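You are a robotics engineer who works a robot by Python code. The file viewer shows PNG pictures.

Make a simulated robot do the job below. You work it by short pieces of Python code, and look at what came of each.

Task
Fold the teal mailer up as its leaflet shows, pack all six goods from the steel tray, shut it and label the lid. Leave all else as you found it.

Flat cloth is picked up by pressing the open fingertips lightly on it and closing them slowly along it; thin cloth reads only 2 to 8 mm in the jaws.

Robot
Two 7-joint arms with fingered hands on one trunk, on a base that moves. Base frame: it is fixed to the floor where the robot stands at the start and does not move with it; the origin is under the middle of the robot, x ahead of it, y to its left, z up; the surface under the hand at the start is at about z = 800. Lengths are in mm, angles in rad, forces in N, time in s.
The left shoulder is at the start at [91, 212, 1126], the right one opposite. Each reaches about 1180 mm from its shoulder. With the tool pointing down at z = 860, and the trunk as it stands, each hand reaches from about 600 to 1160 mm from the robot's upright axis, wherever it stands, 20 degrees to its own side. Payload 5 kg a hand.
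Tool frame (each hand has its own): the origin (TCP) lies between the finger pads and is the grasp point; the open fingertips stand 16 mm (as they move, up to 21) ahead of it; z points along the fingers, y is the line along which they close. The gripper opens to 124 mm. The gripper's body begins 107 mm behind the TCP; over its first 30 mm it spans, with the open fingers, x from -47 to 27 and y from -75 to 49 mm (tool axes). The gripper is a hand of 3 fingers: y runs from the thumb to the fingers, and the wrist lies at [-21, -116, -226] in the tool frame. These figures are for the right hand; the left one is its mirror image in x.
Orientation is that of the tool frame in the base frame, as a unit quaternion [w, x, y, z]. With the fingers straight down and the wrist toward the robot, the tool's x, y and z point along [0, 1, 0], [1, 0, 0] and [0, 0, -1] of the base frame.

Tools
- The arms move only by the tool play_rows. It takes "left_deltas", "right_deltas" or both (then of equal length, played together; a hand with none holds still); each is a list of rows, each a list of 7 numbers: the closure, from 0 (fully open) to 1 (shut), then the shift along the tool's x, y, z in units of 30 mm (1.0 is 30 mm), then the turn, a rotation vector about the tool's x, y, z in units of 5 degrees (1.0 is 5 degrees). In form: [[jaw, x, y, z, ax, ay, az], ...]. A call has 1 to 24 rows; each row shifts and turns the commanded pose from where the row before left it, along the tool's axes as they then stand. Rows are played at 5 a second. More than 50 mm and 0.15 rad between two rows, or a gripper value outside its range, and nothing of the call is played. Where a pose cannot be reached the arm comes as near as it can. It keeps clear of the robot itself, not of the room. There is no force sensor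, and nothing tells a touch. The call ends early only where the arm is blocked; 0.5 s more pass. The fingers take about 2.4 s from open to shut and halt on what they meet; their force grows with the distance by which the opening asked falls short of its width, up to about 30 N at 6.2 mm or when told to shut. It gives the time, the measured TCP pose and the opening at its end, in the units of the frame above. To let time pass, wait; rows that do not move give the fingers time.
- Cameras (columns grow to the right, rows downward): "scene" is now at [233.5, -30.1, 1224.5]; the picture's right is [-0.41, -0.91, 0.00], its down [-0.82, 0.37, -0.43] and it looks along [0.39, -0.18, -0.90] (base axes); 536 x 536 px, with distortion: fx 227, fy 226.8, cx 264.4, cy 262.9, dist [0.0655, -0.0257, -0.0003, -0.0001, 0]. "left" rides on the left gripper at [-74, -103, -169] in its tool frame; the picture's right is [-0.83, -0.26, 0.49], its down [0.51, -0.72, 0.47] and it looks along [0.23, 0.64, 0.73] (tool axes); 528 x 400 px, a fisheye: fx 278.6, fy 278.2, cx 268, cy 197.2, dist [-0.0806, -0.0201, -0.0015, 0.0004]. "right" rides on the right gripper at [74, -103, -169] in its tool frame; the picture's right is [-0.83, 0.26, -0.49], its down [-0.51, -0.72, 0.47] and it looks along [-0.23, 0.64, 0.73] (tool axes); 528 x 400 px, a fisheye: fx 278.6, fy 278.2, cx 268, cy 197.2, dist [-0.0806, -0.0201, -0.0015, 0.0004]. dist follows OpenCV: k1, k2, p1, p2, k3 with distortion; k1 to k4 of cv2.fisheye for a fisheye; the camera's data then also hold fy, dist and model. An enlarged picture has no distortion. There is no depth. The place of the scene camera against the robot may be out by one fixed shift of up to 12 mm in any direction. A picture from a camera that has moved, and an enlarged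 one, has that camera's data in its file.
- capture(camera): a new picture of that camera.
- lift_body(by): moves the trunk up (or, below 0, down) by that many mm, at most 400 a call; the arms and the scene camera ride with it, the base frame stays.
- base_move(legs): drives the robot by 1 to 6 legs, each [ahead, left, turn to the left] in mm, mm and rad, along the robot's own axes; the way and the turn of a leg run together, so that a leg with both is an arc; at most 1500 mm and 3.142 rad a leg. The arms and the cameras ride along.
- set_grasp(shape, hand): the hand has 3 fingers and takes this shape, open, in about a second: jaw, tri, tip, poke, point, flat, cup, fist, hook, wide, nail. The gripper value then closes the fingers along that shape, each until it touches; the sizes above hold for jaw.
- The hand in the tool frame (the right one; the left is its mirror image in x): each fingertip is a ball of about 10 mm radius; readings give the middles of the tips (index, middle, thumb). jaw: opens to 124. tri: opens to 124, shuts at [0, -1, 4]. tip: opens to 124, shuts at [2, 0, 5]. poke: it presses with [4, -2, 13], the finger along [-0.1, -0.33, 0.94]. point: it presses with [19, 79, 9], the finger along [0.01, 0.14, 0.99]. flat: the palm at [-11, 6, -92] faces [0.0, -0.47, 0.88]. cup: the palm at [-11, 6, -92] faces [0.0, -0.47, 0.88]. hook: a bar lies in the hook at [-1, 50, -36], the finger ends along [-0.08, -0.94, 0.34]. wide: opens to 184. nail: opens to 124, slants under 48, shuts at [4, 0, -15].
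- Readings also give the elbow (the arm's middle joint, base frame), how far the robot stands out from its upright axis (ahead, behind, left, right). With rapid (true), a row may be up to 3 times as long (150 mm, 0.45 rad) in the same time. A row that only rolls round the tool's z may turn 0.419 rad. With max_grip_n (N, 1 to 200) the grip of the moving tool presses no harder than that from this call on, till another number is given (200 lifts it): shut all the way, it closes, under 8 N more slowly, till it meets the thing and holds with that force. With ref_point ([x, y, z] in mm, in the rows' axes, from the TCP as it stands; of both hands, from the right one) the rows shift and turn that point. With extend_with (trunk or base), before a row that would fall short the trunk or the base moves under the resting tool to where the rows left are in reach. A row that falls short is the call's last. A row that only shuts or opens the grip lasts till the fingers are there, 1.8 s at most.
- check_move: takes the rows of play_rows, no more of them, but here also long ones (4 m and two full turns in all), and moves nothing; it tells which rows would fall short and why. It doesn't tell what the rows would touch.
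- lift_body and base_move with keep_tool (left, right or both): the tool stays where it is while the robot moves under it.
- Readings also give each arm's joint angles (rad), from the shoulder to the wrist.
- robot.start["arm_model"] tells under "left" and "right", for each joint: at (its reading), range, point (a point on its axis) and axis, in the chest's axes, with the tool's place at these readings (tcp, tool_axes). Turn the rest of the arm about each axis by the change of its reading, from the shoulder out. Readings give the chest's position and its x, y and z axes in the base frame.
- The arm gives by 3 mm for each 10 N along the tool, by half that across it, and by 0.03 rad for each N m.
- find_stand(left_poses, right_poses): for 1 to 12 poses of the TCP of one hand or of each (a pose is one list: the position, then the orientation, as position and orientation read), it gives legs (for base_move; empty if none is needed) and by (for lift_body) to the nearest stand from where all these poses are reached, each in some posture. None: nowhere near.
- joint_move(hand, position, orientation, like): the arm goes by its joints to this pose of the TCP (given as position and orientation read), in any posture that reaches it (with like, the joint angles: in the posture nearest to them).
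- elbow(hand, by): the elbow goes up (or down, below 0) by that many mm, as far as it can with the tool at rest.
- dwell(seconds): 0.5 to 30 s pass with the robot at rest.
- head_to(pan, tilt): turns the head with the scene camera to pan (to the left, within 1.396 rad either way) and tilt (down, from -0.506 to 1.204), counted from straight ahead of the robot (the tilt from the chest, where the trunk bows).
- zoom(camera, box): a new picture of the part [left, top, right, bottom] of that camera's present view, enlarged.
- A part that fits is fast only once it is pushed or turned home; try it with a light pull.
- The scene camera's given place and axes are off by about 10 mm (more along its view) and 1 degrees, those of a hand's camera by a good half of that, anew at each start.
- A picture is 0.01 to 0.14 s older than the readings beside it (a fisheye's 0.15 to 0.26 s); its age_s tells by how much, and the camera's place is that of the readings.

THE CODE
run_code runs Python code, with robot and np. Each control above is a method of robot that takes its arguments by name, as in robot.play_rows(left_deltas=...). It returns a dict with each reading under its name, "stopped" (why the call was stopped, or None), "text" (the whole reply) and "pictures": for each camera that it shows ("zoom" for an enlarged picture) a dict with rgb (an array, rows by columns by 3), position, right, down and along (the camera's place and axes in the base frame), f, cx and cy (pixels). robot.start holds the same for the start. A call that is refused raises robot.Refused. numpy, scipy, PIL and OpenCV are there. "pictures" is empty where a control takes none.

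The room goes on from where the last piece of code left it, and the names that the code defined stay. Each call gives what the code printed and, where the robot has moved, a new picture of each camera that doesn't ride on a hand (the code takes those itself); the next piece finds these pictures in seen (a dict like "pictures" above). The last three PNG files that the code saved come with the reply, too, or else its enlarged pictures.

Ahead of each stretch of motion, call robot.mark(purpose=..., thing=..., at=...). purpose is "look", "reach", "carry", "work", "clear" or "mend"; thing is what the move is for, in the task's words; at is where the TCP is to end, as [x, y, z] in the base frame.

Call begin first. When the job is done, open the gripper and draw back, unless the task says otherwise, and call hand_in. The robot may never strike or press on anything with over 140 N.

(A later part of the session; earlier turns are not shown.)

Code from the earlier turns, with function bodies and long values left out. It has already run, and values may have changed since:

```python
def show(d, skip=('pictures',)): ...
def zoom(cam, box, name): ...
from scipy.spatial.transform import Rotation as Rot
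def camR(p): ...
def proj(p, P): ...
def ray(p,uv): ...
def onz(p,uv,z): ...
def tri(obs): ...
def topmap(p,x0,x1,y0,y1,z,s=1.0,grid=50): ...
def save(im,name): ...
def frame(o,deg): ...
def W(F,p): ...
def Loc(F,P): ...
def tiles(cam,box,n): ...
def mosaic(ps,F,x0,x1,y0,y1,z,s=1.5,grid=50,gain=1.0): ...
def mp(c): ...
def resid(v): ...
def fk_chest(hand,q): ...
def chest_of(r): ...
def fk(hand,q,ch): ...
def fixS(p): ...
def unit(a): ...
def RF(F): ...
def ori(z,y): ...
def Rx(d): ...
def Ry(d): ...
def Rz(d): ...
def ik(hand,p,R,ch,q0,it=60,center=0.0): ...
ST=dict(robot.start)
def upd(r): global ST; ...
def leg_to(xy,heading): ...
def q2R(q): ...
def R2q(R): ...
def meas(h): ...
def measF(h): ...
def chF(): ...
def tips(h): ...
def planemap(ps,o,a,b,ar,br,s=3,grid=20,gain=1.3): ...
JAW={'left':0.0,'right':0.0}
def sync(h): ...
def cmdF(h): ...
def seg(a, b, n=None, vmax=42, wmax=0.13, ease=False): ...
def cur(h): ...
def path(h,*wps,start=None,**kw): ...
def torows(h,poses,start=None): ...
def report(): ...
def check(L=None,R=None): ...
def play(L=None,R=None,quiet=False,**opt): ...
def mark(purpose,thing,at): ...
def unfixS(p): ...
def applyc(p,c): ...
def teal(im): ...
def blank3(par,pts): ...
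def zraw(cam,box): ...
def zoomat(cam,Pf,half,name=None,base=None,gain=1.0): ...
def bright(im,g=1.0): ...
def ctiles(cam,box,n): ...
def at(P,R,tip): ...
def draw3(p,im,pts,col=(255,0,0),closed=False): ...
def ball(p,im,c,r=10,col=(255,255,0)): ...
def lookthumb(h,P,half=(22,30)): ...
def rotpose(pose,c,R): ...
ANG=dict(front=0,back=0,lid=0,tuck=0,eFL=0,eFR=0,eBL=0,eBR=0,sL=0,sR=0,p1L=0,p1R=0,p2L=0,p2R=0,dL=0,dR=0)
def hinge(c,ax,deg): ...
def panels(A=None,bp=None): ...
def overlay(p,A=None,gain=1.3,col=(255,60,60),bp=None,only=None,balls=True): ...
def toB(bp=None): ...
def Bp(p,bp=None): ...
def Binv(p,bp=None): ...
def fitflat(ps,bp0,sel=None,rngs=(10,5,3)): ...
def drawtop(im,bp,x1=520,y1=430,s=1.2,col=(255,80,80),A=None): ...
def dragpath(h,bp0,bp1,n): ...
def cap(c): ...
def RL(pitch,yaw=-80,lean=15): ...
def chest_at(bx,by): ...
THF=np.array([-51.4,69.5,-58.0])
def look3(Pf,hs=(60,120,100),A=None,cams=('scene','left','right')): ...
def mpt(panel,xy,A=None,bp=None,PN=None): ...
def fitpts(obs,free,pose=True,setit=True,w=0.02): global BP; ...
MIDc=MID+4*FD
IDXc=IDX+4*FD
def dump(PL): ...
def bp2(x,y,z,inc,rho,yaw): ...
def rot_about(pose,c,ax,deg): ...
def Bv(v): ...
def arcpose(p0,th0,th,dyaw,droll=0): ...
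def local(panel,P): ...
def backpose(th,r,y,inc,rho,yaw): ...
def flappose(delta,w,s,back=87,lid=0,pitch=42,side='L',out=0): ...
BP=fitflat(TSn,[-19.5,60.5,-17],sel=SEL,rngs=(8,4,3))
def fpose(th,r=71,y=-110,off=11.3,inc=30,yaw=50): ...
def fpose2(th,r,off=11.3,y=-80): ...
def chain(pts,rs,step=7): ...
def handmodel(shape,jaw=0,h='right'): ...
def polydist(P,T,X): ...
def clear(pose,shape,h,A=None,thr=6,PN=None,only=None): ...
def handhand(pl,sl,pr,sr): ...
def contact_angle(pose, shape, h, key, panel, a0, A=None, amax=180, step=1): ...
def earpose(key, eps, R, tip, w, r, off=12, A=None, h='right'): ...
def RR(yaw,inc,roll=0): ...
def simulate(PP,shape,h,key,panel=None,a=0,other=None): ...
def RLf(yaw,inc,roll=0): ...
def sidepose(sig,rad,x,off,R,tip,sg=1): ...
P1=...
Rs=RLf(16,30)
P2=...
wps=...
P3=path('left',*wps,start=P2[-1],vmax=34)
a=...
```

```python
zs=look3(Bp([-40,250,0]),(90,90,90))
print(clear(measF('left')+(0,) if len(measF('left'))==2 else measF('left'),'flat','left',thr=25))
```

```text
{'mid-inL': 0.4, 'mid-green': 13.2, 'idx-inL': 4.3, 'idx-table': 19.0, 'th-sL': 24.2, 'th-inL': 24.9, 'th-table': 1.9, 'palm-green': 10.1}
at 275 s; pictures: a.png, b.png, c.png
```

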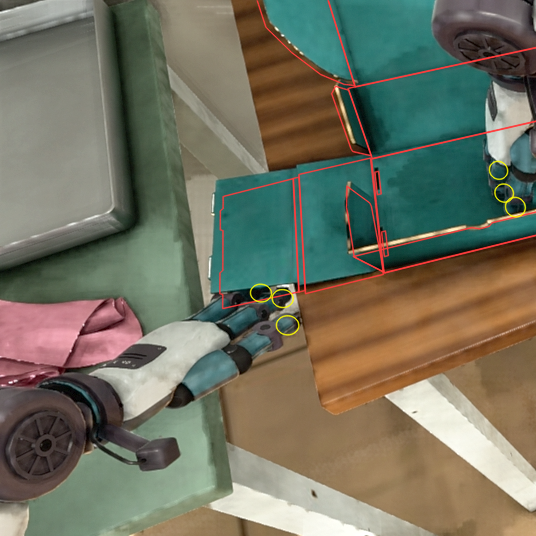

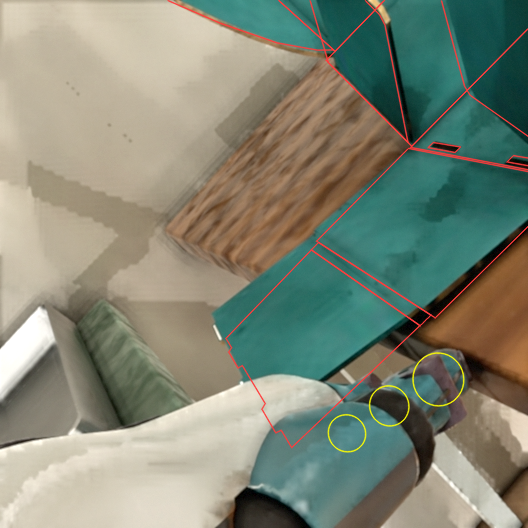

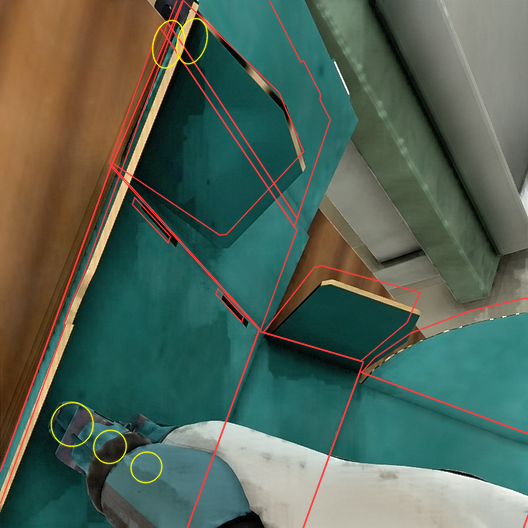

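```python
mark('work','fold left side wall up',P3[-1][0])
play(P3[:4])
zs=look3(Bp([-20,170,50]),(110,130,130),A={'sL':45})
```

```text
TEXT: ["left joints allow a turn about the tool's z of: [3.491, -2.618]"]
t 276.5
left at [-108.53  340.63   38.95] off [ 1.02  0.04 -2.12] rot off [ 0.14 -0.    0.11] w 119.0 q [ 0.43  0.9  -0.35  2.02  0.85 -1.1   0.09] elb [-577.  622.  230.]
   tips [[-13.3, 271.8, 62.1], [15.5, 291.8, 58.3], [-69.5, 262.7, 93.6]]
right at [-56.23 -73.86  57.25] off [1.67 0.14 3.13] rot off [ 1.64 -1.17 -0.32] w 119.0 q [ 1.14  0.56 -1.12  1.84  0.68 -1.62 -0.19] elb [-331. -395.  260.]
   tips [[-19.9, 35.1, 11.5], [13.6, 29.5, 10.1], [-74.1, 28.3, 49.3]]
at 277 s; pictures: scene, a.png, b.png, c.png
```

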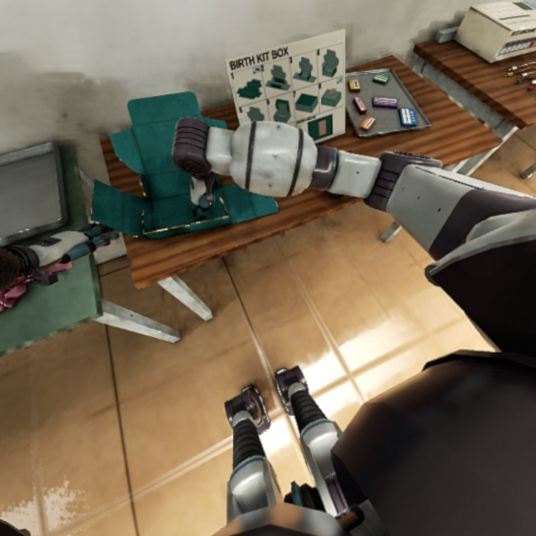

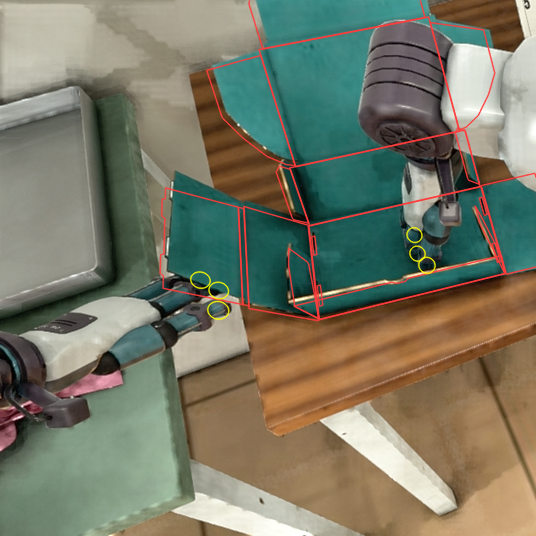

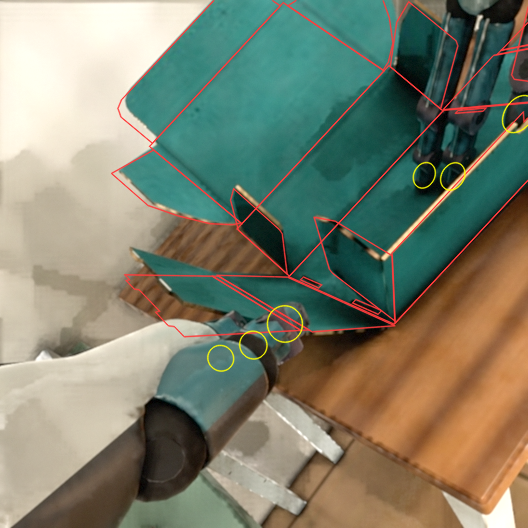

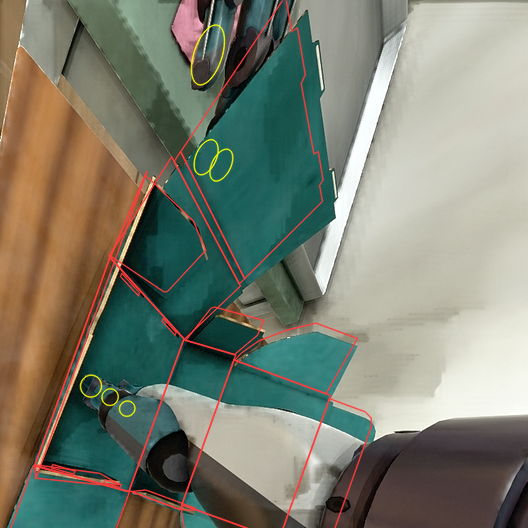

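```python
play(P3[4:])
zs=look3(Bp([-10,130,70]),(110,130,130),A={'sL':88})
```

```text
TEXT: ["left joints allow a turn about the tool's z of: [3.491, -1.396]"]
t 277.9
left at [-112.12  276.3    79.25] off [ 0.8   0.43 -0.44] rot off [-0.04 -0.2   0.43] w 0.1 q [ 0.54  0.84 -0.42  2.1   0.83 -1.23  0.12] elb [-541.  605.  218.]
   tips [[-18.9, 198.5, 106.6], [7.9, 218.6, 99.2], [-79.9, 195.8, 134.6]]
right at [-56.17 -74.05  57.35] off [ 1.72 -0.05  3.23] rot off [ 1.54 -1.2  -0.42] w 119.0 q [ 1.14  0.56 -1.12  1.84  0.68 -1.63 -0.18] elb [-331. -395.  260.]
   tips [[-19.6, 34.7, 11.4], [13.9, 29.1, 10.1], [-73.9, 28.2, 49.3]]
at 278 s; pictures: scene, a.png, b.png, c.png
```

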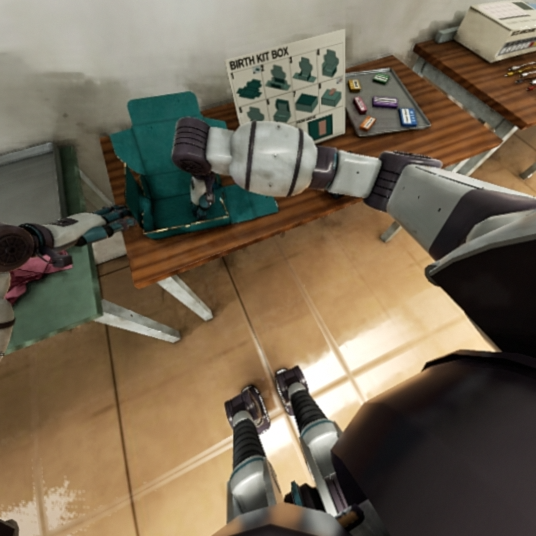

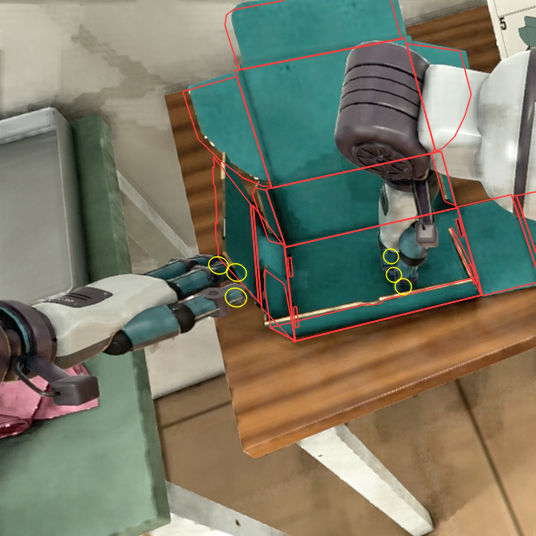

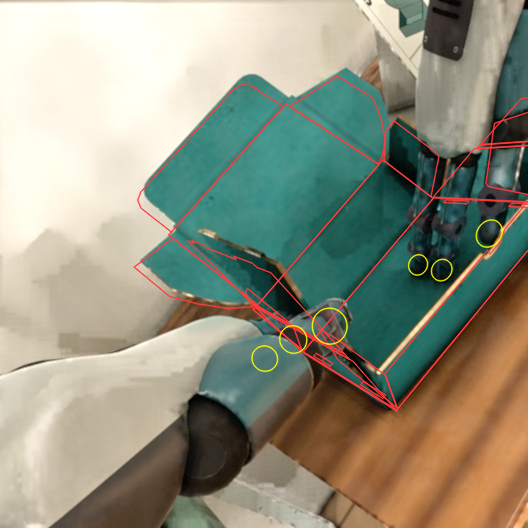

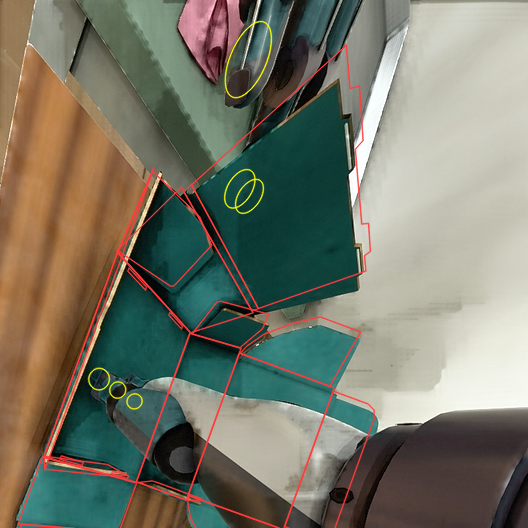

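```python
pL,RL_,_=cur('left')
print('finger dir box',Rz(BP[2]).T@RL_@np.array([0,.88,.47]),'palm n',Rz(BP[2]).T@RL_@np.array([0,-.47,.88]))
for t in (IDXc,MIDc,THF): print(Binv(pL+RL_@np.array(t)).round(1))
zr=zoomat('right',Bp([0,125,90]),110); save(bright(zr['rgb'],1.6) if 0 else overlay(zr,{'sL':89,'p1L':5,'p2L':5}),'a.png')
zl=zoomat('left',Bp([0,100,70]),150); save(overlay(zl,{'sL':89,'p1L':5,'p2L':5}),'b.png')
print(robot.start['arm_model']['left']['joints'] if 'joints' in robot.start['arm_model']['left'] else robot.start['arm_model']['left'])
```

```text
finger dir box [ 0.78 -0.36 -0.5 ] palm n [-0.45  0.21 -0.86]
[-42.3 142.6 103.5]
[-18.4 165.3  96.7]
[-104.3  131.6  135.2]
{'at': [1.31615, 0.55362, -0.42062, 2.16107, 0.57386, -1.92911, 0.66968], 'range': [[-1.15192, 2.96706], [-0.40143, 2.56563], [-2.56563, 2.56563], [0.03491, 2.51327], [-2.86234, 2.86234], [-2.00713, 2.00713], [-3.00197, 3.00197]], 'point': [[20.0, 127.9, 0.0], [20.0, 211.7, 0.0], [138.1, 287.2, -30.8], [429.5, 450.8, -72.7], [449.5, 377.4, 51.7], [421.1, 202.8, 294.4], [473.1, 202.9, 276.6]], 'axis': [[0.0, -1.0, 0.0], [0.2519, 0.0, 0.9677], [-0.8232, -0.5257, 0.2143], [0.3616, -0.7765, -0.5161], [0.0946, 0.5812, -0.8082], [-0.1998, -0.7843, -0.5874], [-0.9465, -0.0005, 0.3227]], 'slides': [False, False, False, False, False, False, False], 'tcp': [643.5, 181.6, 172.8], 'tool_axes': [[-0.0006, 1.0, -0.0002], [0.8273, 0.0007, 0.5617], [0.5617, 0.0001, -0.8273]]}
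at 278 s; pictures: a.png, b.png
```

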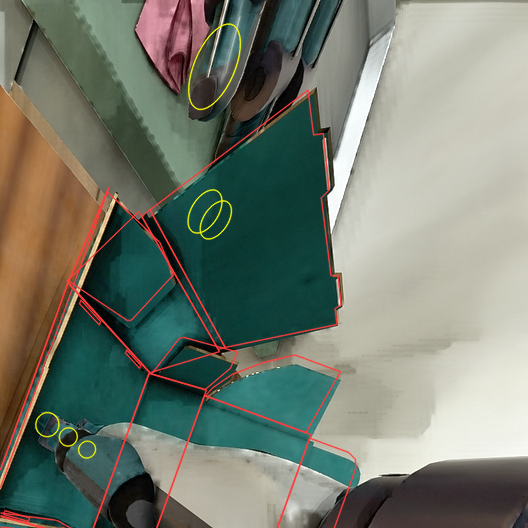

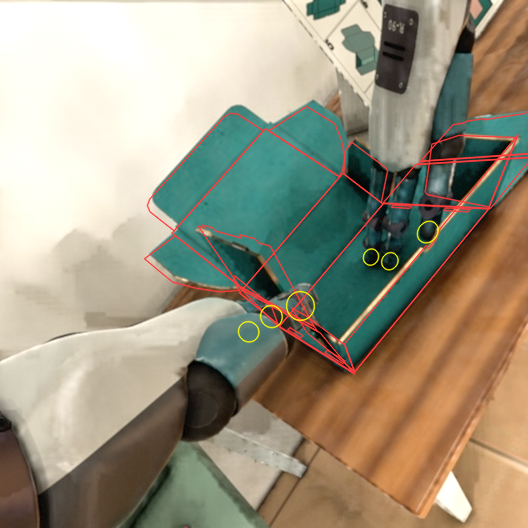

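```python
print([k for k in ST.keys()])
def RJ(phi,pit=0,sg=1):
    # jaw for side wall; sg=+1 left wall/left hand
    t=np.radians(phi); R=ori([0,-sg*np.sin(t),-np.cos(t)],[0,-sg*np.cos(t),np.sin(t)])
    y=R[:,1]; Rp=Rot.from_rotvec(y*np.radians(pit)*sg).as_matrix()
    return Rz(BP[2])@Rp@R
def jawpose(f,t,x=0,pit=0,sg=1):
    f=np.array(f,float); t=np.array(t,float); d=f-t; s=np.linalg.norm(d); j=float(np.clip((145-s)/127,0,1))
    phi=np.degrees(np.arctan2(d[1],-d[0])); R=RJ(phi,pit,sg); m=(f+t)/2
    return (Bp([x,sg*m[0],m[1]])-R[:,2]*7,R,j)
print(Rz(BP[2]).T@RJ(0,20))
```

```text
['stopped', 'text', 'clock', 'left_position', 'left_orientation', 'left_width', 'left_shape', 'left_fingertips', 'left_joint angles', 'left_elbow', 'right_position', 'right_orientation', 'right_width', 'right_shape', 'right_fingertips', 'right_joint angles', 'right_elbow', "left joints allow a turn about the tool's z of", 'trunk travel left (down, up)', 'robot x, y, heading', 'stands out', 'chest position', 'chest axes', 'head pan, tilt']
[[ 0.94  0.    0.34]
 [ 0.   -1.   -0.  ]
 [ 0.34  0.   -0.94]]
at 278 s; pictures: none, as the robot has not moved
```

```python
ch=chF(); qL=np.array(ST['left_joint angles']); qR=np.array(ST['right_joint angles'])
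print(ch[0], ST['trunk travel left (down, up)'])
KP=[((175,150),(235,95)),((107.8,133.7),(169,82)),((85.7,118.6),(151,72.7)),((72,93.5),(139.5,62)),((72.7,65),(139,55)),((87.9,43.4),(139,46)),((111,35),(139,37))]
for pit in (0,15,30):
    q=qL.copy(); print('pit',pit)
    for f,t in KP:
        p,R,j=jawpose(f,t,0,pit)
        q,e,m,P=ik('left',p,R,ch,q,center=0.1)
        print(round(j,2),q.round(2),round(e,1),round(m,2),P[3].round(0),P[5].round(0))
def REar(inc,yaw=0,roll=0):
    t=np.radians(inc); return Rz(BP[2]+yaw)@Ry(roll)@ori([0,np.cos(t),-np.sin(t)],[1,0,0])
for inc in (10,25):
    q=qR.copy()
    for x,z in ((45,110),(0,95)):
        q,e,m,P=ik('right',Bp([x,-110,z]),REar(inc),ch,q,center=0.1); print(inc,q.round(2),round(e,1),round(m,2),P[3].round(0),P[5].round(0))
```

```text
[-674.47   44.16  533.15] [-515.0, 49.0]
pit 0
0.5 [ 1.01  0.54 -0.44  1.02  2.07 -1.66 -1.56] 0.0 0.34 [-355.  488.  233.] [ 87. 490. 216.]
0.51 [ 0.97  0.5  -0.47  1.13  2.01 -1.56 -1.51] 0.0 0.45 [-363.  469.  212.] [ 78. 420. 211.]
0.51 [ 0.98  0.5  -0.53  1.19  1.95 -1.5  -1.47] 0.0 0.51 [-362.  470.  214.] [ 74. 390. 219.]
0.56 [ 1.02  0.54 -0.65  1.27  1.85 -1.42 -1.4 ] 0.0 0.59 [-355.  482.  229.] [ 68. 352. 239.]
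0.61 [ 1.13  0.59 -0.87  1.36  1.69 -1.34 -1.24] 0.0 0.67 [-334.  499.  266.] [ 61. 299. 273.]
0.74 [ 1.23  0.61 -1.05  1.39  1.58 -1.3  -1.13] 0.0 0.7 [-315.  503.  296.] [ 56. 261. 283.]
0.92 [ 1.25  0.62 -1.1   1.38  1.59 -1.28 -1.14] 0.0 0.73 [-314.  509.  304.] [ 57. 268. 276.]
pit 15
0.5 [ 0.83  0.55 -0.26  1.25  2.   -1.47 -1.62] 0.0 0.53 [-416.  496.  188.] [ 27. 496. 214.]
0.51 [ 0.79  0.49 -0.28  1.35  1.9  -1.39 -1.57] 0.0 0.61 [-422.  471.  167.] [ 17. 426. 209.]
0.51 [ 0.8   0.5  -0.34  1.4   1.82 -1.34 -1.53] 0.0 0.67 [-421.  473.  169.] [ 13. 397. 217.]
0.56 [ 0.84  0.55 -0.47  1.47  1.71 -1.26 -1.46] 0.0 0.74 [-413.  489.  185.] [  8. 360. 237.]
0.61 [ 0.95  0.62 -0.7   1.56  1.51 -1.2  -1.3 ] 0.0 0.81 [-388.  515.  224.] [  1. 307. 270.]
0.74 [ 1.06  0.66 -0.89  1.59  1.37 -1.18 -1.18] 0.0 0.83 [-366.  525.  256.] [ -4. 270. 280.]
0.92 [ 1.09  0.68 -0.95  1.58  1.39 -1.14 -1.19] 0.0 0.86 [-364.  535.  267.] [ -4. 277. 274.]
pit 30
0.5 [ 0.66  0.51 -0.11  1.43  1.94 -1.29 -1.72] 0.0 0.71 [-473.  487.  149.] [-33. 492. 201.]
0.51 [ 0.63  0.43 -0.13  1.52  1.8  -1.24 -1.67] 0.0 0.77 [-479.  453.  127.] [-42. 423. 195.]
0.51 [ 0.63  0.44 -0.19  1.56  1.72 -1.19 -1.64] 0.0 0.81 [-479.  455.  128.] [-46. 395. 203.]
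0.56 [ 0.66  0.5  -0.32  1.62  1.58 -1.12 -1.58] 0.0 0.89 [-471.  476.  143.] [-51. 360. 221.]
0.61 [ 0.76  0.6  -0.53  1.71  1.35 -1.07 -1.41] 0.0 0.81 [-447.  511.  178.] [-57. 312. 252.]
0.74 [ 0.85  0.65 -0.7   1.74  1.18 -1.06 -1.3 ] 0.0 0.78 [-424.  528.  206.] [-62. 279. 262.]
0.92 [ 0.88  0.69 -0.75  1.72  1.2  -1.02 -1.3 ] 0.0 0.79 [-422.  541.  220.] [-61. 286. 256.]
10 [ 0.47  0.4  -0.19  1.63  1.55 -0.64  0.34] 0.0 0.8 [-547. -348.   96.] [-111. -274.  128.]
10 [ 0.36  0.39 -0.16  1.72  1.53 -0.63  0.33] 0.0 0.79 [-592. -344.   86.] [-156. -267.  113.]
25 [ 0.53  0.51 -0.3   1.73  1.18 -0.67  0.66] 0.0 0.78 [-528. -394.  124.] [-110. -261.  186.]
25 [ 0.43  0.54 -0.3   1.82  1.14 -0.63  0.69] 0.0 0.69 [-568. -405.  120.] [-154. -255.  171.]
at 278 s; pictures: none, as the robot has not moved
```

```python
Rb=Rz(BP[2]).T@RL_
for yaw,inc,roll in ((25,30,0),(40,25,0),(45,25,-10),(45,25,10)):
    R=RLf(yaw,inc,roll); print(yaw,inc,roll,np.degrees(Rot.from_matrix(R.T@RL_).magnitude()).round(1))
    p=at(Bp([-25,88,109]),R,IDXc)
    print([Binv(p+R@np.array(t)).round(0).tolist() for t in (IDXc,MIDc,THF)])
    for th in (50,60,70,80): print('  ',th,clear((p,R,0),'flat','left',{'sL':90,'p1L':th*0.35,'p2L':th*.65},thr=4), end='')
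    print(handhand((p,R,0),'flat',cur('right'),'flat'))
```

```text
25 30 0 0.2
[[-25.0, 88.0, 109.0], [-1.0, 111.0, 102.0], [-87.0, 77.0, 141.0]]
   50 {'mid-inL': -9.0, 'idx-inL': -9.3, 'th-inL': -0.5}   60 {'mid-inL': -7.2, 'idx-inL': -8.4}   70 {'mid-inL': -3.8, 'idx-inL': -5.1}   80 {'mid-inL': -0.6, 'idx-inL': 2.2}109.03444049892775
40 25 0 16.0
[[-25.0, 88.0, 109.0], [4.0, 103.0, 103.0], [-90.0, 95.0, 136.0]]
   50 {'mid-inL': -9.2, 'idx-inL': -9.3}   60 {'mid-inL': -9.0, 'idx-inL': -8.4}   70 {'mid-inL': -5.2, 'idx-inL': -5.1}   80 {'mid-inL': -0.8, 'idx-inL': 2.2}119.84798830743952
45 25 -10 21.2
[[-25.0, 88.0, 109.0], [4.0, 101.0, 98.0], [-83.0, 101.0, 147.0]]
   50 {'mid-inL': -8.1, 'idx-inL': -8.4}   60 {'mid-inL': -9.2, 'idx-inL': -8.4}   70 {'mid-inL': -9.0, 'idx-inL': -5.1}   80 {'mid-inL': -6.4, 'idx-inL': 2.2}119.84959155475809
45 25 10 24.8
[[-25.0, 88.0, 109.0], [6.0, 101.0, 109.0], [-93.0, 101.0, 125.0]]
   50 {'mid-inL': -8.6, 'idx-inL': -9.3}   60 {'mid-inL': -6.6, 'idx-inL': -8.4}   70 {'mid-inL': -1.1, 'idx-inL': -5.1}   80 {'idx-inL': 2.2}119.84888125946244
at 278 s; pictures: none, as the robot has not moved
```

```python
R=RLf(38,26,4); p=at(Bp([-28,92,113]),R,IDXc)
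P=path('left',(p,R,0,4))
check(P)
mark('work','start rolling left inner wall over',p)
play(P)
upd(robot.dwell(seconds=2.5))
zs=look3(Bp([0,110,80]),(100,130,110),A={'sL':90,'p1L':25,'p2L':45})
```

```text
every row is in reach
left fingertips at the last pose, as now bent (base frame): [[597.0, 84.0, 918.0], [630.0, 88.0, 913.0], [540.0, 114.0, 938.0]]
TEXT: ["left joints allow a turn about the tool's z of: [3.316, -2.618]"]
t 279.2
left at [-79.98 240.73  74.95] off [ 1.29 -0.99  0.25] rot off [-0.46 -0.03  0.45] w 118.9 q [ 0.58  0.81 -0.46  2.02  0.95 -1.06 -0.16] elb [-529.  593.  210.]
   tips [[-11.1, 145.9, 116.4], [20.4, 159.0, 112.1], [-73.8, 158.9, 136.9]]
right at [-56.27 -74.08  57.35] off [ 1.63 -0.08  3.23] rot off [ 1.65 -1.2  -0.42] w 119.0 q [ 1.14  0.56 -1.12  1.84  0.68 -1.63 -0.19] elb [-331. -395.  260.]
   tips [[-19.7, 34.8, 11.7], [13.8, 29.2, 10.3], [-74.0, 28.2, 49.5]]
at 282 s; pictures: scene, a.png, b.png, c.png
```

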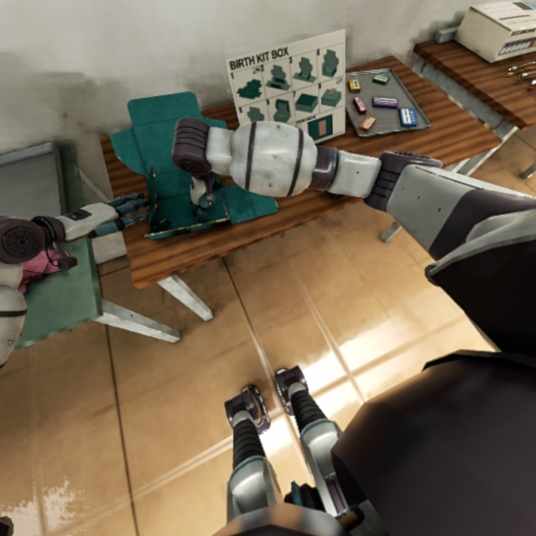

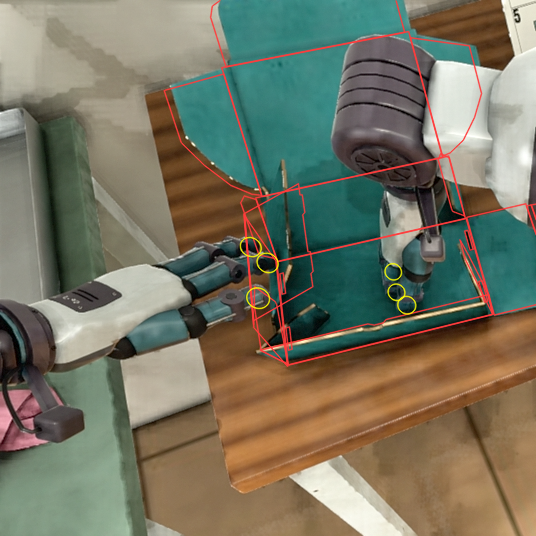

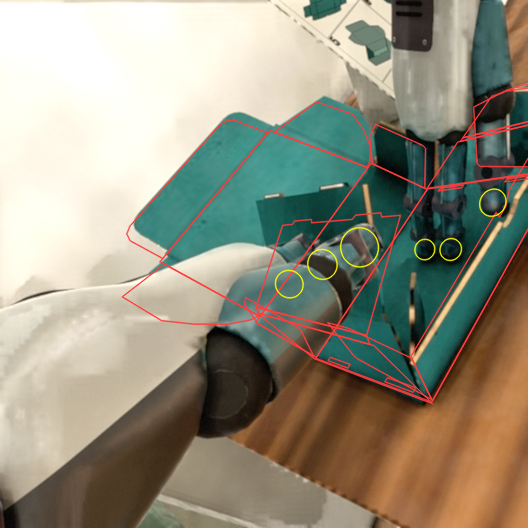

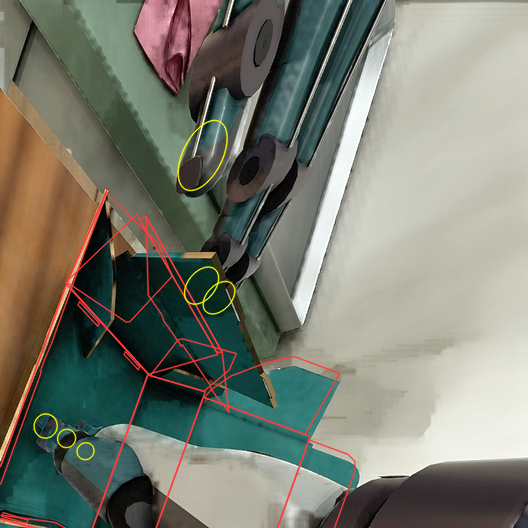

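```python
zs=[zoomat('scene',Bp([0,100,100]),45),zoomat('left',Bp([0,90,110]),90),zoomat('right',Bp([0,90,100]),75)]
for z,n in zip(zs,'abc'): save(bright(z['rgb'],1.7),n+'.png')
```

```text
at 282 s; pictures: a.png, b.png, c.png
```

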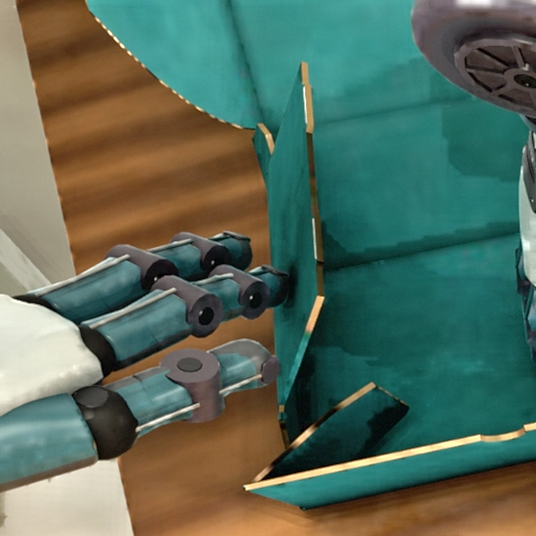

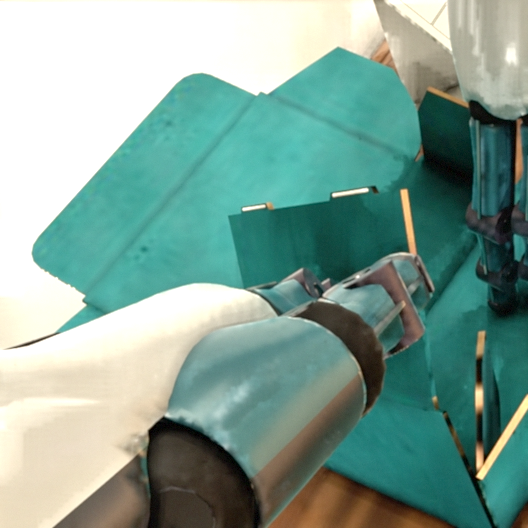

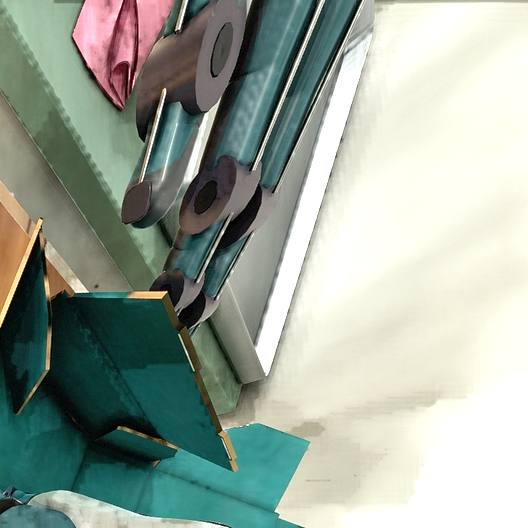

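```python
a,b,c=zs
ANG.update(sL=105,p1L=8,p2L=8,eFL=130)
obs=[(a,'inL',(75.6,294.7),(305,63)),(a,'inL',(-75.6,294.7),(322,297)),(b,'inL',(-75.6,294.7),(404,189)),(b,'inL',(75.6,294.7),(230,215)),(c,'inL',(-75.6,294.7),(164,295)),(c,'inL',(75.6,294.7),(235,470)),
(b,'sL',(-82.6,209.4),(446,411)),(c,'sL',(-82.6,209.4),(62,293)),
(a,'eFL',(-144.5,202),(374,385)),(a,'eFL',(-84.5,201),(408,408)),(c,'eFL',(-144.5,202),(49,369)),(c,'eFL',(-84.5,201),(17,414)),(b,'eFL',(-144.5,202),(482,331)),
(a,'front',(-162.3,125),(246,487)),(b,'front',(-162.3,125),(479,478)),(c,'front',(-162.3,125),(41,221)),(a,'base',(-81,126),(305,506))]
fitpts(obs,['sL','p1L','p2L','eFL','front'],pose=True,w=0.05)
for z,n in zip(zs,'abc'): save(overlay(z),n+'.png')
```

```text
pose [ 6.83 49.77 -9.68] {'sL': 108.0, 'p1L': -31.4, 'p2L': 52.0, 'eFL': 147.4, 'front': 65.5} res [0.6 1.4 1.6 2.9 1.  0.3 2.5 0.5 0.7 0.4 1.7 1.5 2.8 0.6 1.7 2.3 1.9]
at 282 s; pictures: a.png, b.png, c.png
```

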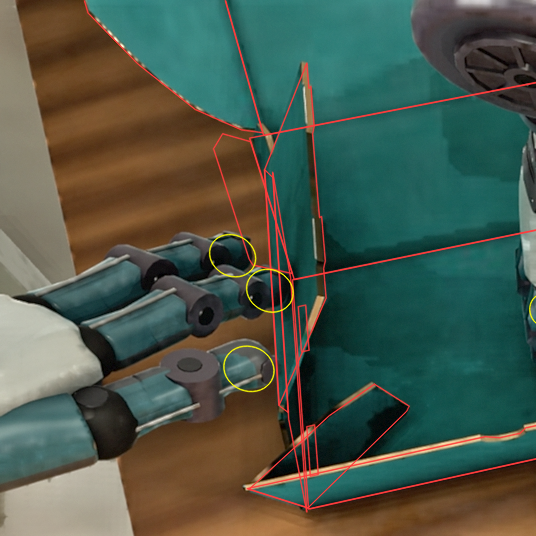

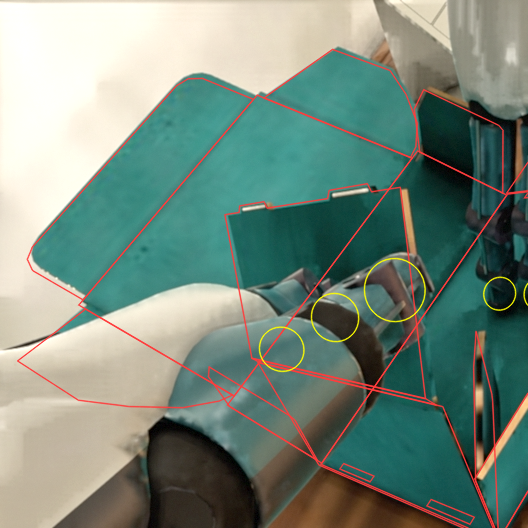

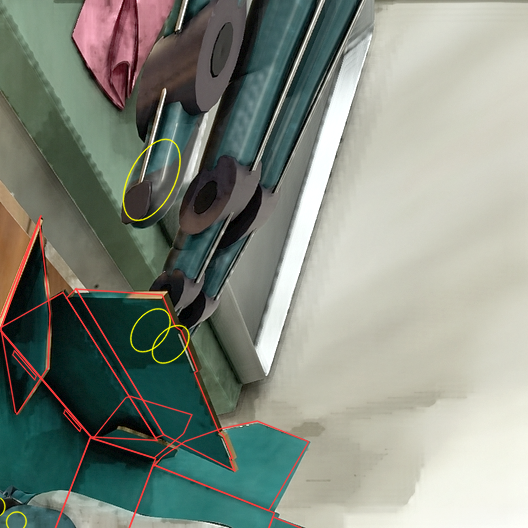

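```python
ANG.update(p1L=10,p2L=10)
R=cur('left')[1]; print(Binv(cur('left')[0]+R@np.array(IDXc)))
p=at(Bp([-26,64,101]),R,IDXc)
print(clear(cur('right'),'flat','right',{'sL':124,'p1L':15,'p2L':15},thr=40,only=['inL']))
print(clear((p,R,0),'flat','left',{'sL':122,'p1L':14,'p2L':14},thr=8), handhand((p,R,0),'flat',cur('right'),'flat'))
P=path('left',(p,R,0,2))
mark('work','crease left side wall',p)
play(P)
upd(robot.dwell(seconds=3))
zs=look3(Bp([0,90,70]),(70,110,100),A={'sL':122,'p1L':14,'p2L':14,'eFL':160})
```

```text
[-32.81  90.28 113.  ]
{}
{'idx-inL': 3.7} 96.53787031011467
TEXT: ["left joints allow a turn about the tool's z of: [3.316, -2.618]"]
t 282.6
left at [-78.54 214.57  63.05] off [ 0.43 -0.09  0.35] rot off [-0.77 -0.21  0.57] w 118.9 q [ 0.59  0.76 -0.5   2.01  0.89 -1.07 -0.13] elb [-518.  577.  192.]
   tips [[-9.7, 122.7, 103.2], [21.9, 133.2, 101.0], [-72.4, 133.0, 125.4]]
right at [-56.33 -73.89  57.45] off [1.57 0.11 3.33] rot off [ 1.65 -1.2  -0.42] w 119.0 q [ 1.14  0.56 -1.12  1.84  0.68 -1.63 -0.19] elb [-331. -395.  260.]
   tips [[-19.7, 35.0, 11.8], [13.7, 29.4, 10.4], [-74.0, 28.3, 49.6]]
at 286 s; pictures: scene, a.png, b.png, c.png
```

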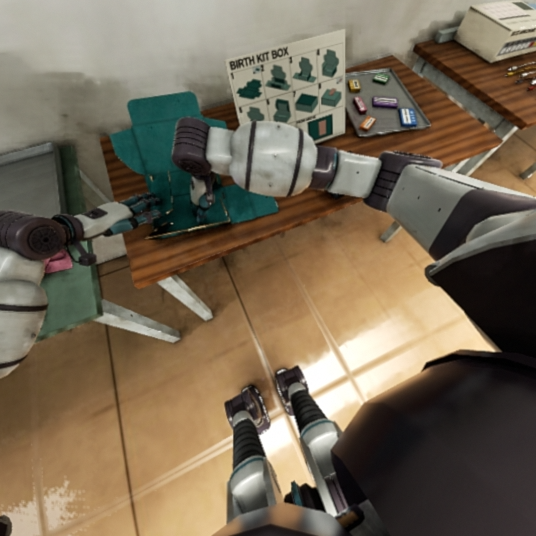

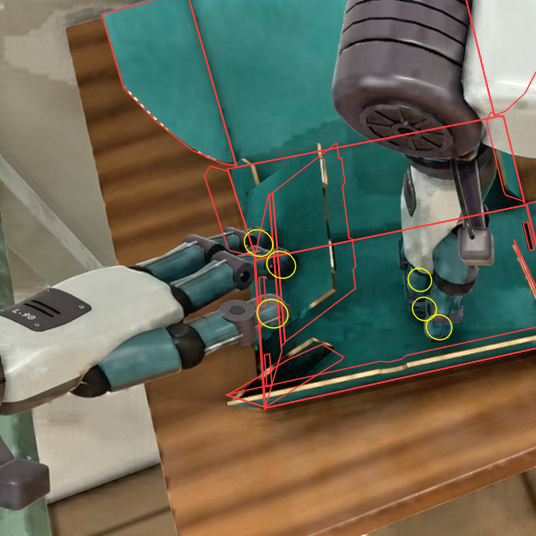

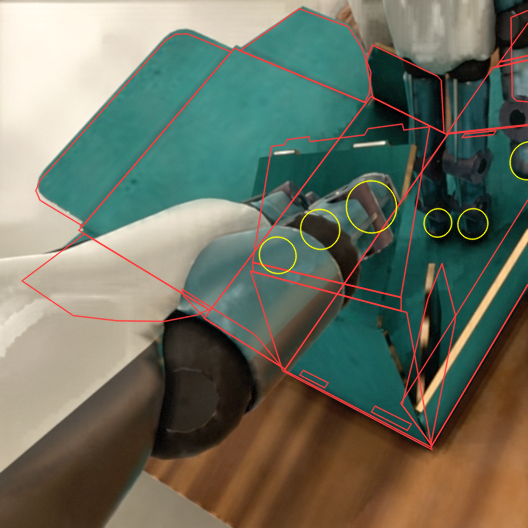

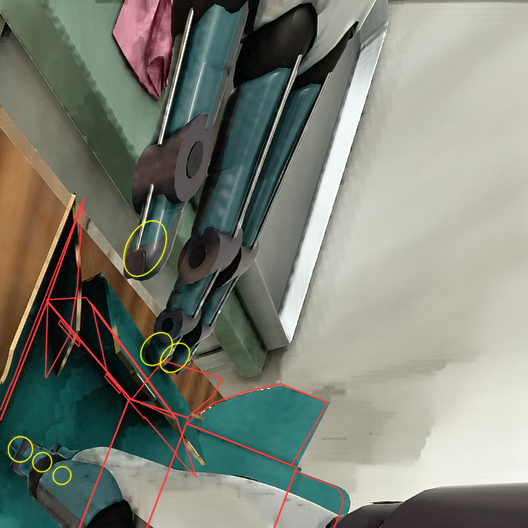

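```python
R0=cur('left')[1]; R1=RJ(40,8)
print(np.degrees(Rot.from_matrix(R0.T@R1).magnitude()))
Rm=R0@Rot.from_rotvec(Rot.from_matrix(R0.T@R1).as_rotvec()*0.3).as_matrix()
Rm2=R0@Rot.from_rotvec(Rot.from_matrix(R0.T@R1).as_rotvec()*0.6).as_matrix()
P=path('left',(at(Bp([-22,125,132]),Rm,IDXc),Rm,0),(at(Bp([-15,185,160]),Rm2,IDXc),Rm2,0),(Bp([0,295,100]),R1,0))
for p in P: print(Binv(p[0]).round(0),Binv(p[0]+p[1]@np.array(IDXc)).round(0),Binv(p[0]+p[1]@np.array(MIDc)).round(0),Binv(p[0]+p[1]@np.array(THF)).round(0),clear(p,'flat','left',{'sL':70,'p1L':6,'p2L':6,'eFL':98,'front':66},thr=8))
print(clear(P[-1],'jaw','left',{'sL':70,'p1L':6,'p2L':6,'eFL':98,'front':66},thr=30))
check(P)
```

```text
61.63477385902492
[-101.  172.   66.] [-24.  83. 111.] [  6.  98. 108.] [-91.  93. 132.] {'mid-inL': -0.9, 'palm-inL': -14.5}
[-90. 196.  69.] [-23. 103. 122.] [  9. 115. 119.] [-89. 120. 139.] {'mid-inL': -11.3, 'idx-inL': -9.3, 'palm-inL': -7.2}
[-79. 220.  72.] [-22. 125. 132.] [ 10. 134. 129.] [-87. 148. 146.] {'mid-inL': -8.9, 'idx-inL': -10.3}
[-66. 240.  75.] [-19. 144. 142.] [ 14. 149. 140.] [-83. 173. 152.] {'mid-inL': -9.2, 'idx-inL': -9.7, 'th-inL': -3.2}
[-53. 260.  77.] [-17. 164. 151.] [ 16. 167. 150.] [-78. 199. 158.] {'mid-inL': -9.0, 'idx-inL': -8.3}
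[-39. 280.  80.] [-15. 185. 160.] [ 19. 185. 160.] [-73. 225. 162.] {'mid-inL': 5.2, 'idx-inL': 5.4}
[-30. 284.  85.] [-16. 191. 171.] [ 17. 188. 172.] [-70. 237. 169.] {}
[-20. 287.  90.] [-18. 199. 180.] [ 15. 193. 184.] [-67. 249. 174.] {}
[-10. 291.  95.] [-19. 208. 190.] [ 14. 199. 194.] [-64. 261. 179.] {}
[ -0. 295. 100.] [-19. 218. 198.] [ 12. 207. 205.] [-59. 274. 183.] {}
{'th-tub': 9.1}
every row is in reach
left fingertips at the last pose, as now bent (base frame): [[668.0, 196.0, 999.0], [691.0, 171.0, 1006.0], [656.0, 259.0, 985.0]]
at 286 s; pictures: scene
```

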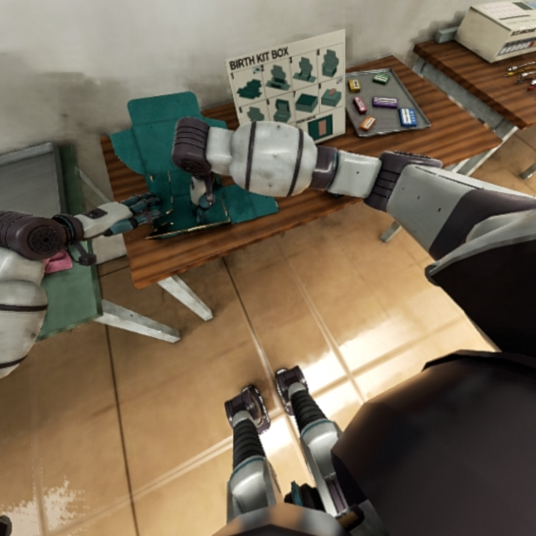

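```python
Rm=R0@Rot.from_rotvec(Rot.from_matrix(R0.T@R1).as_rotvec()*0.2).as_matrix()
Rm2=R0@Rot.from_rotvec(Rot.from_matrix(R0.T@R1).as_rotvec()*0.5).as_matrix()
P=path('left',(at(Bp([-24,125,128]),Rm,IDXc),Rm,0),(at(Bp([-22,208,140]),Rm2,IDXc),Rm2,0),(Bp([-5,282,118]),R1,0))
AA={'sL':70,'p1L':6,'p2L':6,'eFL':98,'front':66}
for p in P: print(Binv(p[0]).round(0),Binv(p[0]+p[1]@np.array(IDXc)).round(0),Binv(p[0]+p[1]@np.array(MIDc)).round(0),clear(p,'flat','left',AA,thr=10))
print(clear(P[-1],'jaw','left',AA,thr=30))
if 'every' in check(P):
    mark('clear','left side wall',P[-1][0])
    play(P,quiet=True)
    upd(robot.set_grasp(shape='jaw',hand='left')); JAW['left']=0
    report(); print(ST['left_shape'],ST['left_width'])
    ANG.update(AA)
    zs=look3(Bp([0,130,70]),(70,130,100))
```

```text
[-102.  183.   69.] [-25.  94. 115.] [  5. 108. 111.] {'mid-inL': -11.1, 'idx-inL': 4.7, 'palm-inL': -11.9}
[-92. 218.  75.] [-24. 125. 128.] [  7. 137. 125.] {'mid-inL': -9.0, 'idx-inL': -10.7}
[-80. 247.  72.] [-23. 151. 132.] [  9. 160. 130.] {'mid-inL': -9.2, 'idx-inL': -8.2, 'th-inL': 1.6}
[-69. 276.  69.] [-22. 179. 136.] [ 11. 185. 135.] {'mid-inL': 8.7, 'idx-inL': 2.8}
[-58. 304.  66.] [-22. 208. 140.] [ 12. 211. 139.] {}
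[-47. 300.  77.] [-23. 205. 156.] [ 11. 205. 157.] {}
[-37. 295.  87.] [-23. 203. 172.] [ 10. 200. 174.] {}
[-26. 291.  97.] [-24. 202. 188.] [  9. 197. 191.] {}
[-16. 286. 108.] [-24. 203. 202.] [  8. 195. 207.] {}
[ -5. 282. 118.] [-24. 205. 216.] [  7. 194. 223.] {}
{'th-tub': 29.4}
every row is in reach
left fingertips at the last pose, as now bent (base frame): [[658.0, 186.0, 1018.0], [681.0, 162.0, 1024.0], [646.0, 249.0, 1003.0]]
TEXT: ["left joints allow a turn about the tool's z of: [1.222, -4.538]"]
left at [ 50.01 329.31 117.15] off [ 0.7   0.71 -0.85] rot off [ 0.14 -0.06  0.18] w 117.6 q [ 1.02  0.58 -0.37  0.94  2.01 -1.7  -1.7 ] elb [-359.  504.  243.]
   tips [[31.5, 273.5, 160.5], [55.1, 267.1, 164.8], [45.4, 374.4, 71.9]]
right at [-56.44 -74.55  57.45] off [ 1.45 -0.55  3.33] rot off [ 1.54 -1.05 -0.36] w 119.0 q [ 1.14  0.56 -1.13  1.84  0.68 -1.62 -0.19] elb [-332. -396.  256.]
   tips [[-20.1, 34.3, 11.4], [13.4, 28.7, 10.0], [-74.3, 27.7, 49.4]]
jaw 117.6
at 290 s; pictures: scene, a.png, b.png, c.png
```

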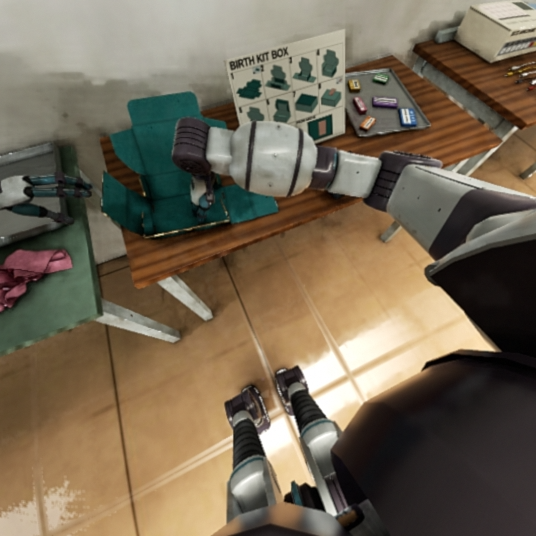

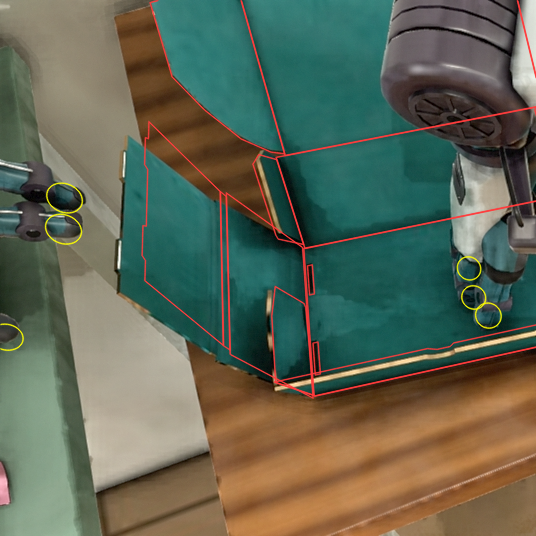

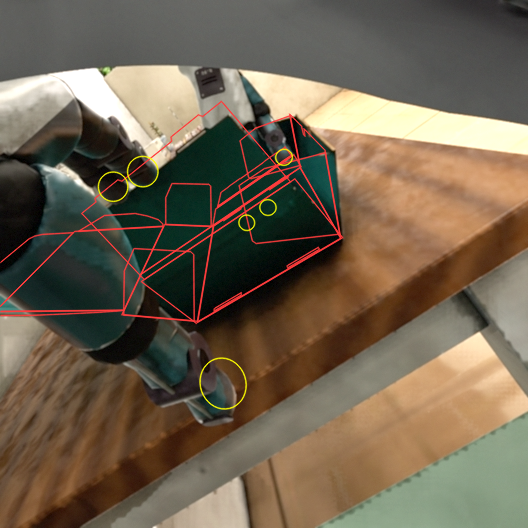

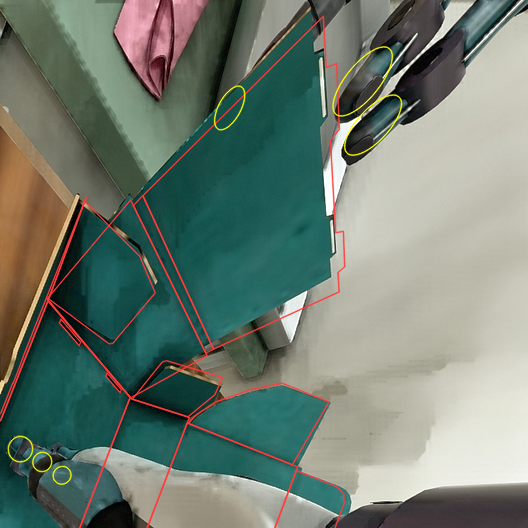

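```python
zs=[zoomat('scene',Bp([0,-60,50]),60),zoomat('left',Bp([-60,40,60]),70),zoomat('right',Bp([10,-120,40]),100)]
ANG.update(front=60,sL=66,p1L=1,p2L=1)
for z,n in zip(zs,'abc'): save(overlay(z,gain=1.6),n+'.png')
```

```text
at 290 s; pictures: a.png, b.png, c.png
```

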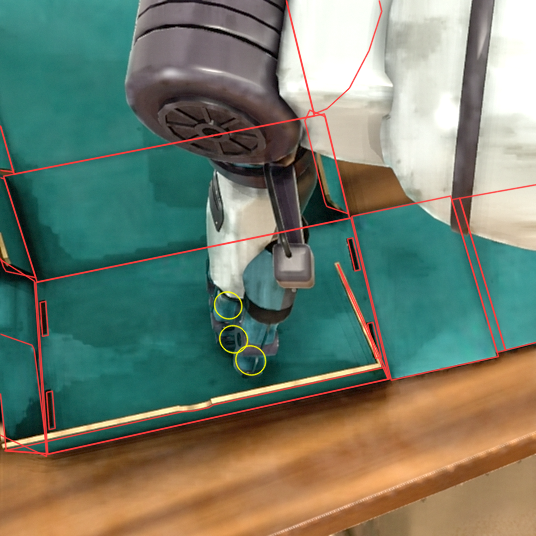

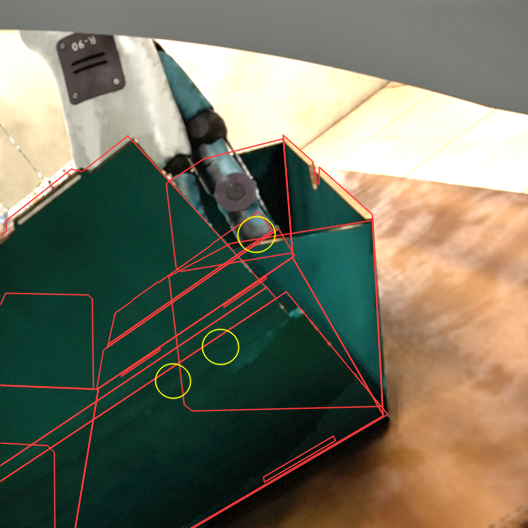

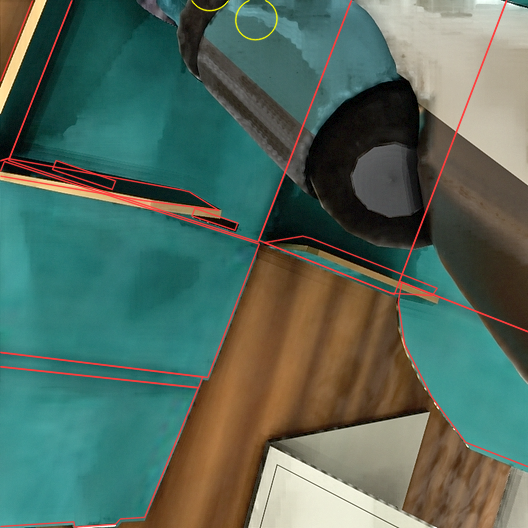

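```python
ANG.update(eBR=98,eFR=101,eFL=96,eBL=95)
def crossing(part,j,zc=-8,h='right'):
    S=handmodel('jaw',j,h)[part]; z=S[:,2]
    o=np.argsort(z); return np.array([np.interp(zc,z[o],S[o,i]) for i in range(4)])
def earpt(th,sx,u=84.3,v=53.5):
    t=np.radians(th); return np.array([sx*(81+u*np.cos(t)-v*np.sin(t)), u*np.sin(t)+v*np.cos(t)])
def earjaw(B,T,yc=-116,inc=8,h='right',sg=-1):
    # B: finger centre (x,z), T: thumb centre (x,z) in box coords, at the plane y=yc
    B=np.array(B,float);T=np.array(T,float); d=B-T; s=np.linalg.norm(d)
    js=np.linspace(0,1,51); sp=[np.linalg.norm((crossing('mid',j,h=h)-crossing('th',j,h=h))[:2]) for j in js]
    j=float(np.interp(-s,-np.array(sp),js))
    m=crossing('mid',j,h=h)[:3]; t=crossing('th',j,h=h)[:3]
    a=np.radians(inc); R0=ori([0,-sg*np.cos(a),-np.sin(a)],[1,0,0])
    v=R0@(m-t); ang=np.degrees(np.arctan2(d[1],d[0])-np.arctan2(v[2],v[0]))
    R=Rz(BP[2])@Ry(-ang)@R0
    return (Bp([B[0],yc,B[1]])-R@m,R,j)
pR,RR_,_=cur('right')
B0=earpt(38,1,92,56); g0=earjaw(B0,B0+[-146,12])
print(B0,np.degrees(Rot.from_matrix(RR_.T@g0[1]).magnitude()),g0[2],Binv(g0[0]))
for k in ('mid','th'): print(Binv(g0[0]+g0[1]@crossing(k,0)[:3]))
print(clear(g0,'jaw','right',thr=15))
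print(Binv(pR), Rz(BP[2]).T@RR_)
```

```text
[119.02 100.77] 138.0843144230013 0.011812667698717865 [  41.47 -105.96  113.1 ]
[ 119.61 -116.    100.78]
[ -27.58 -113.88  112.76]
{'mid-eBR': 8.0}
[ -43.   -132.89   54.12] [[-0.94  0.3   0.15]
 [ 0.14  0.76 -0.63]
 [-0.3  -0.57 -0.76]]
at 290 s; pictures: none, as the robot has not moved
```

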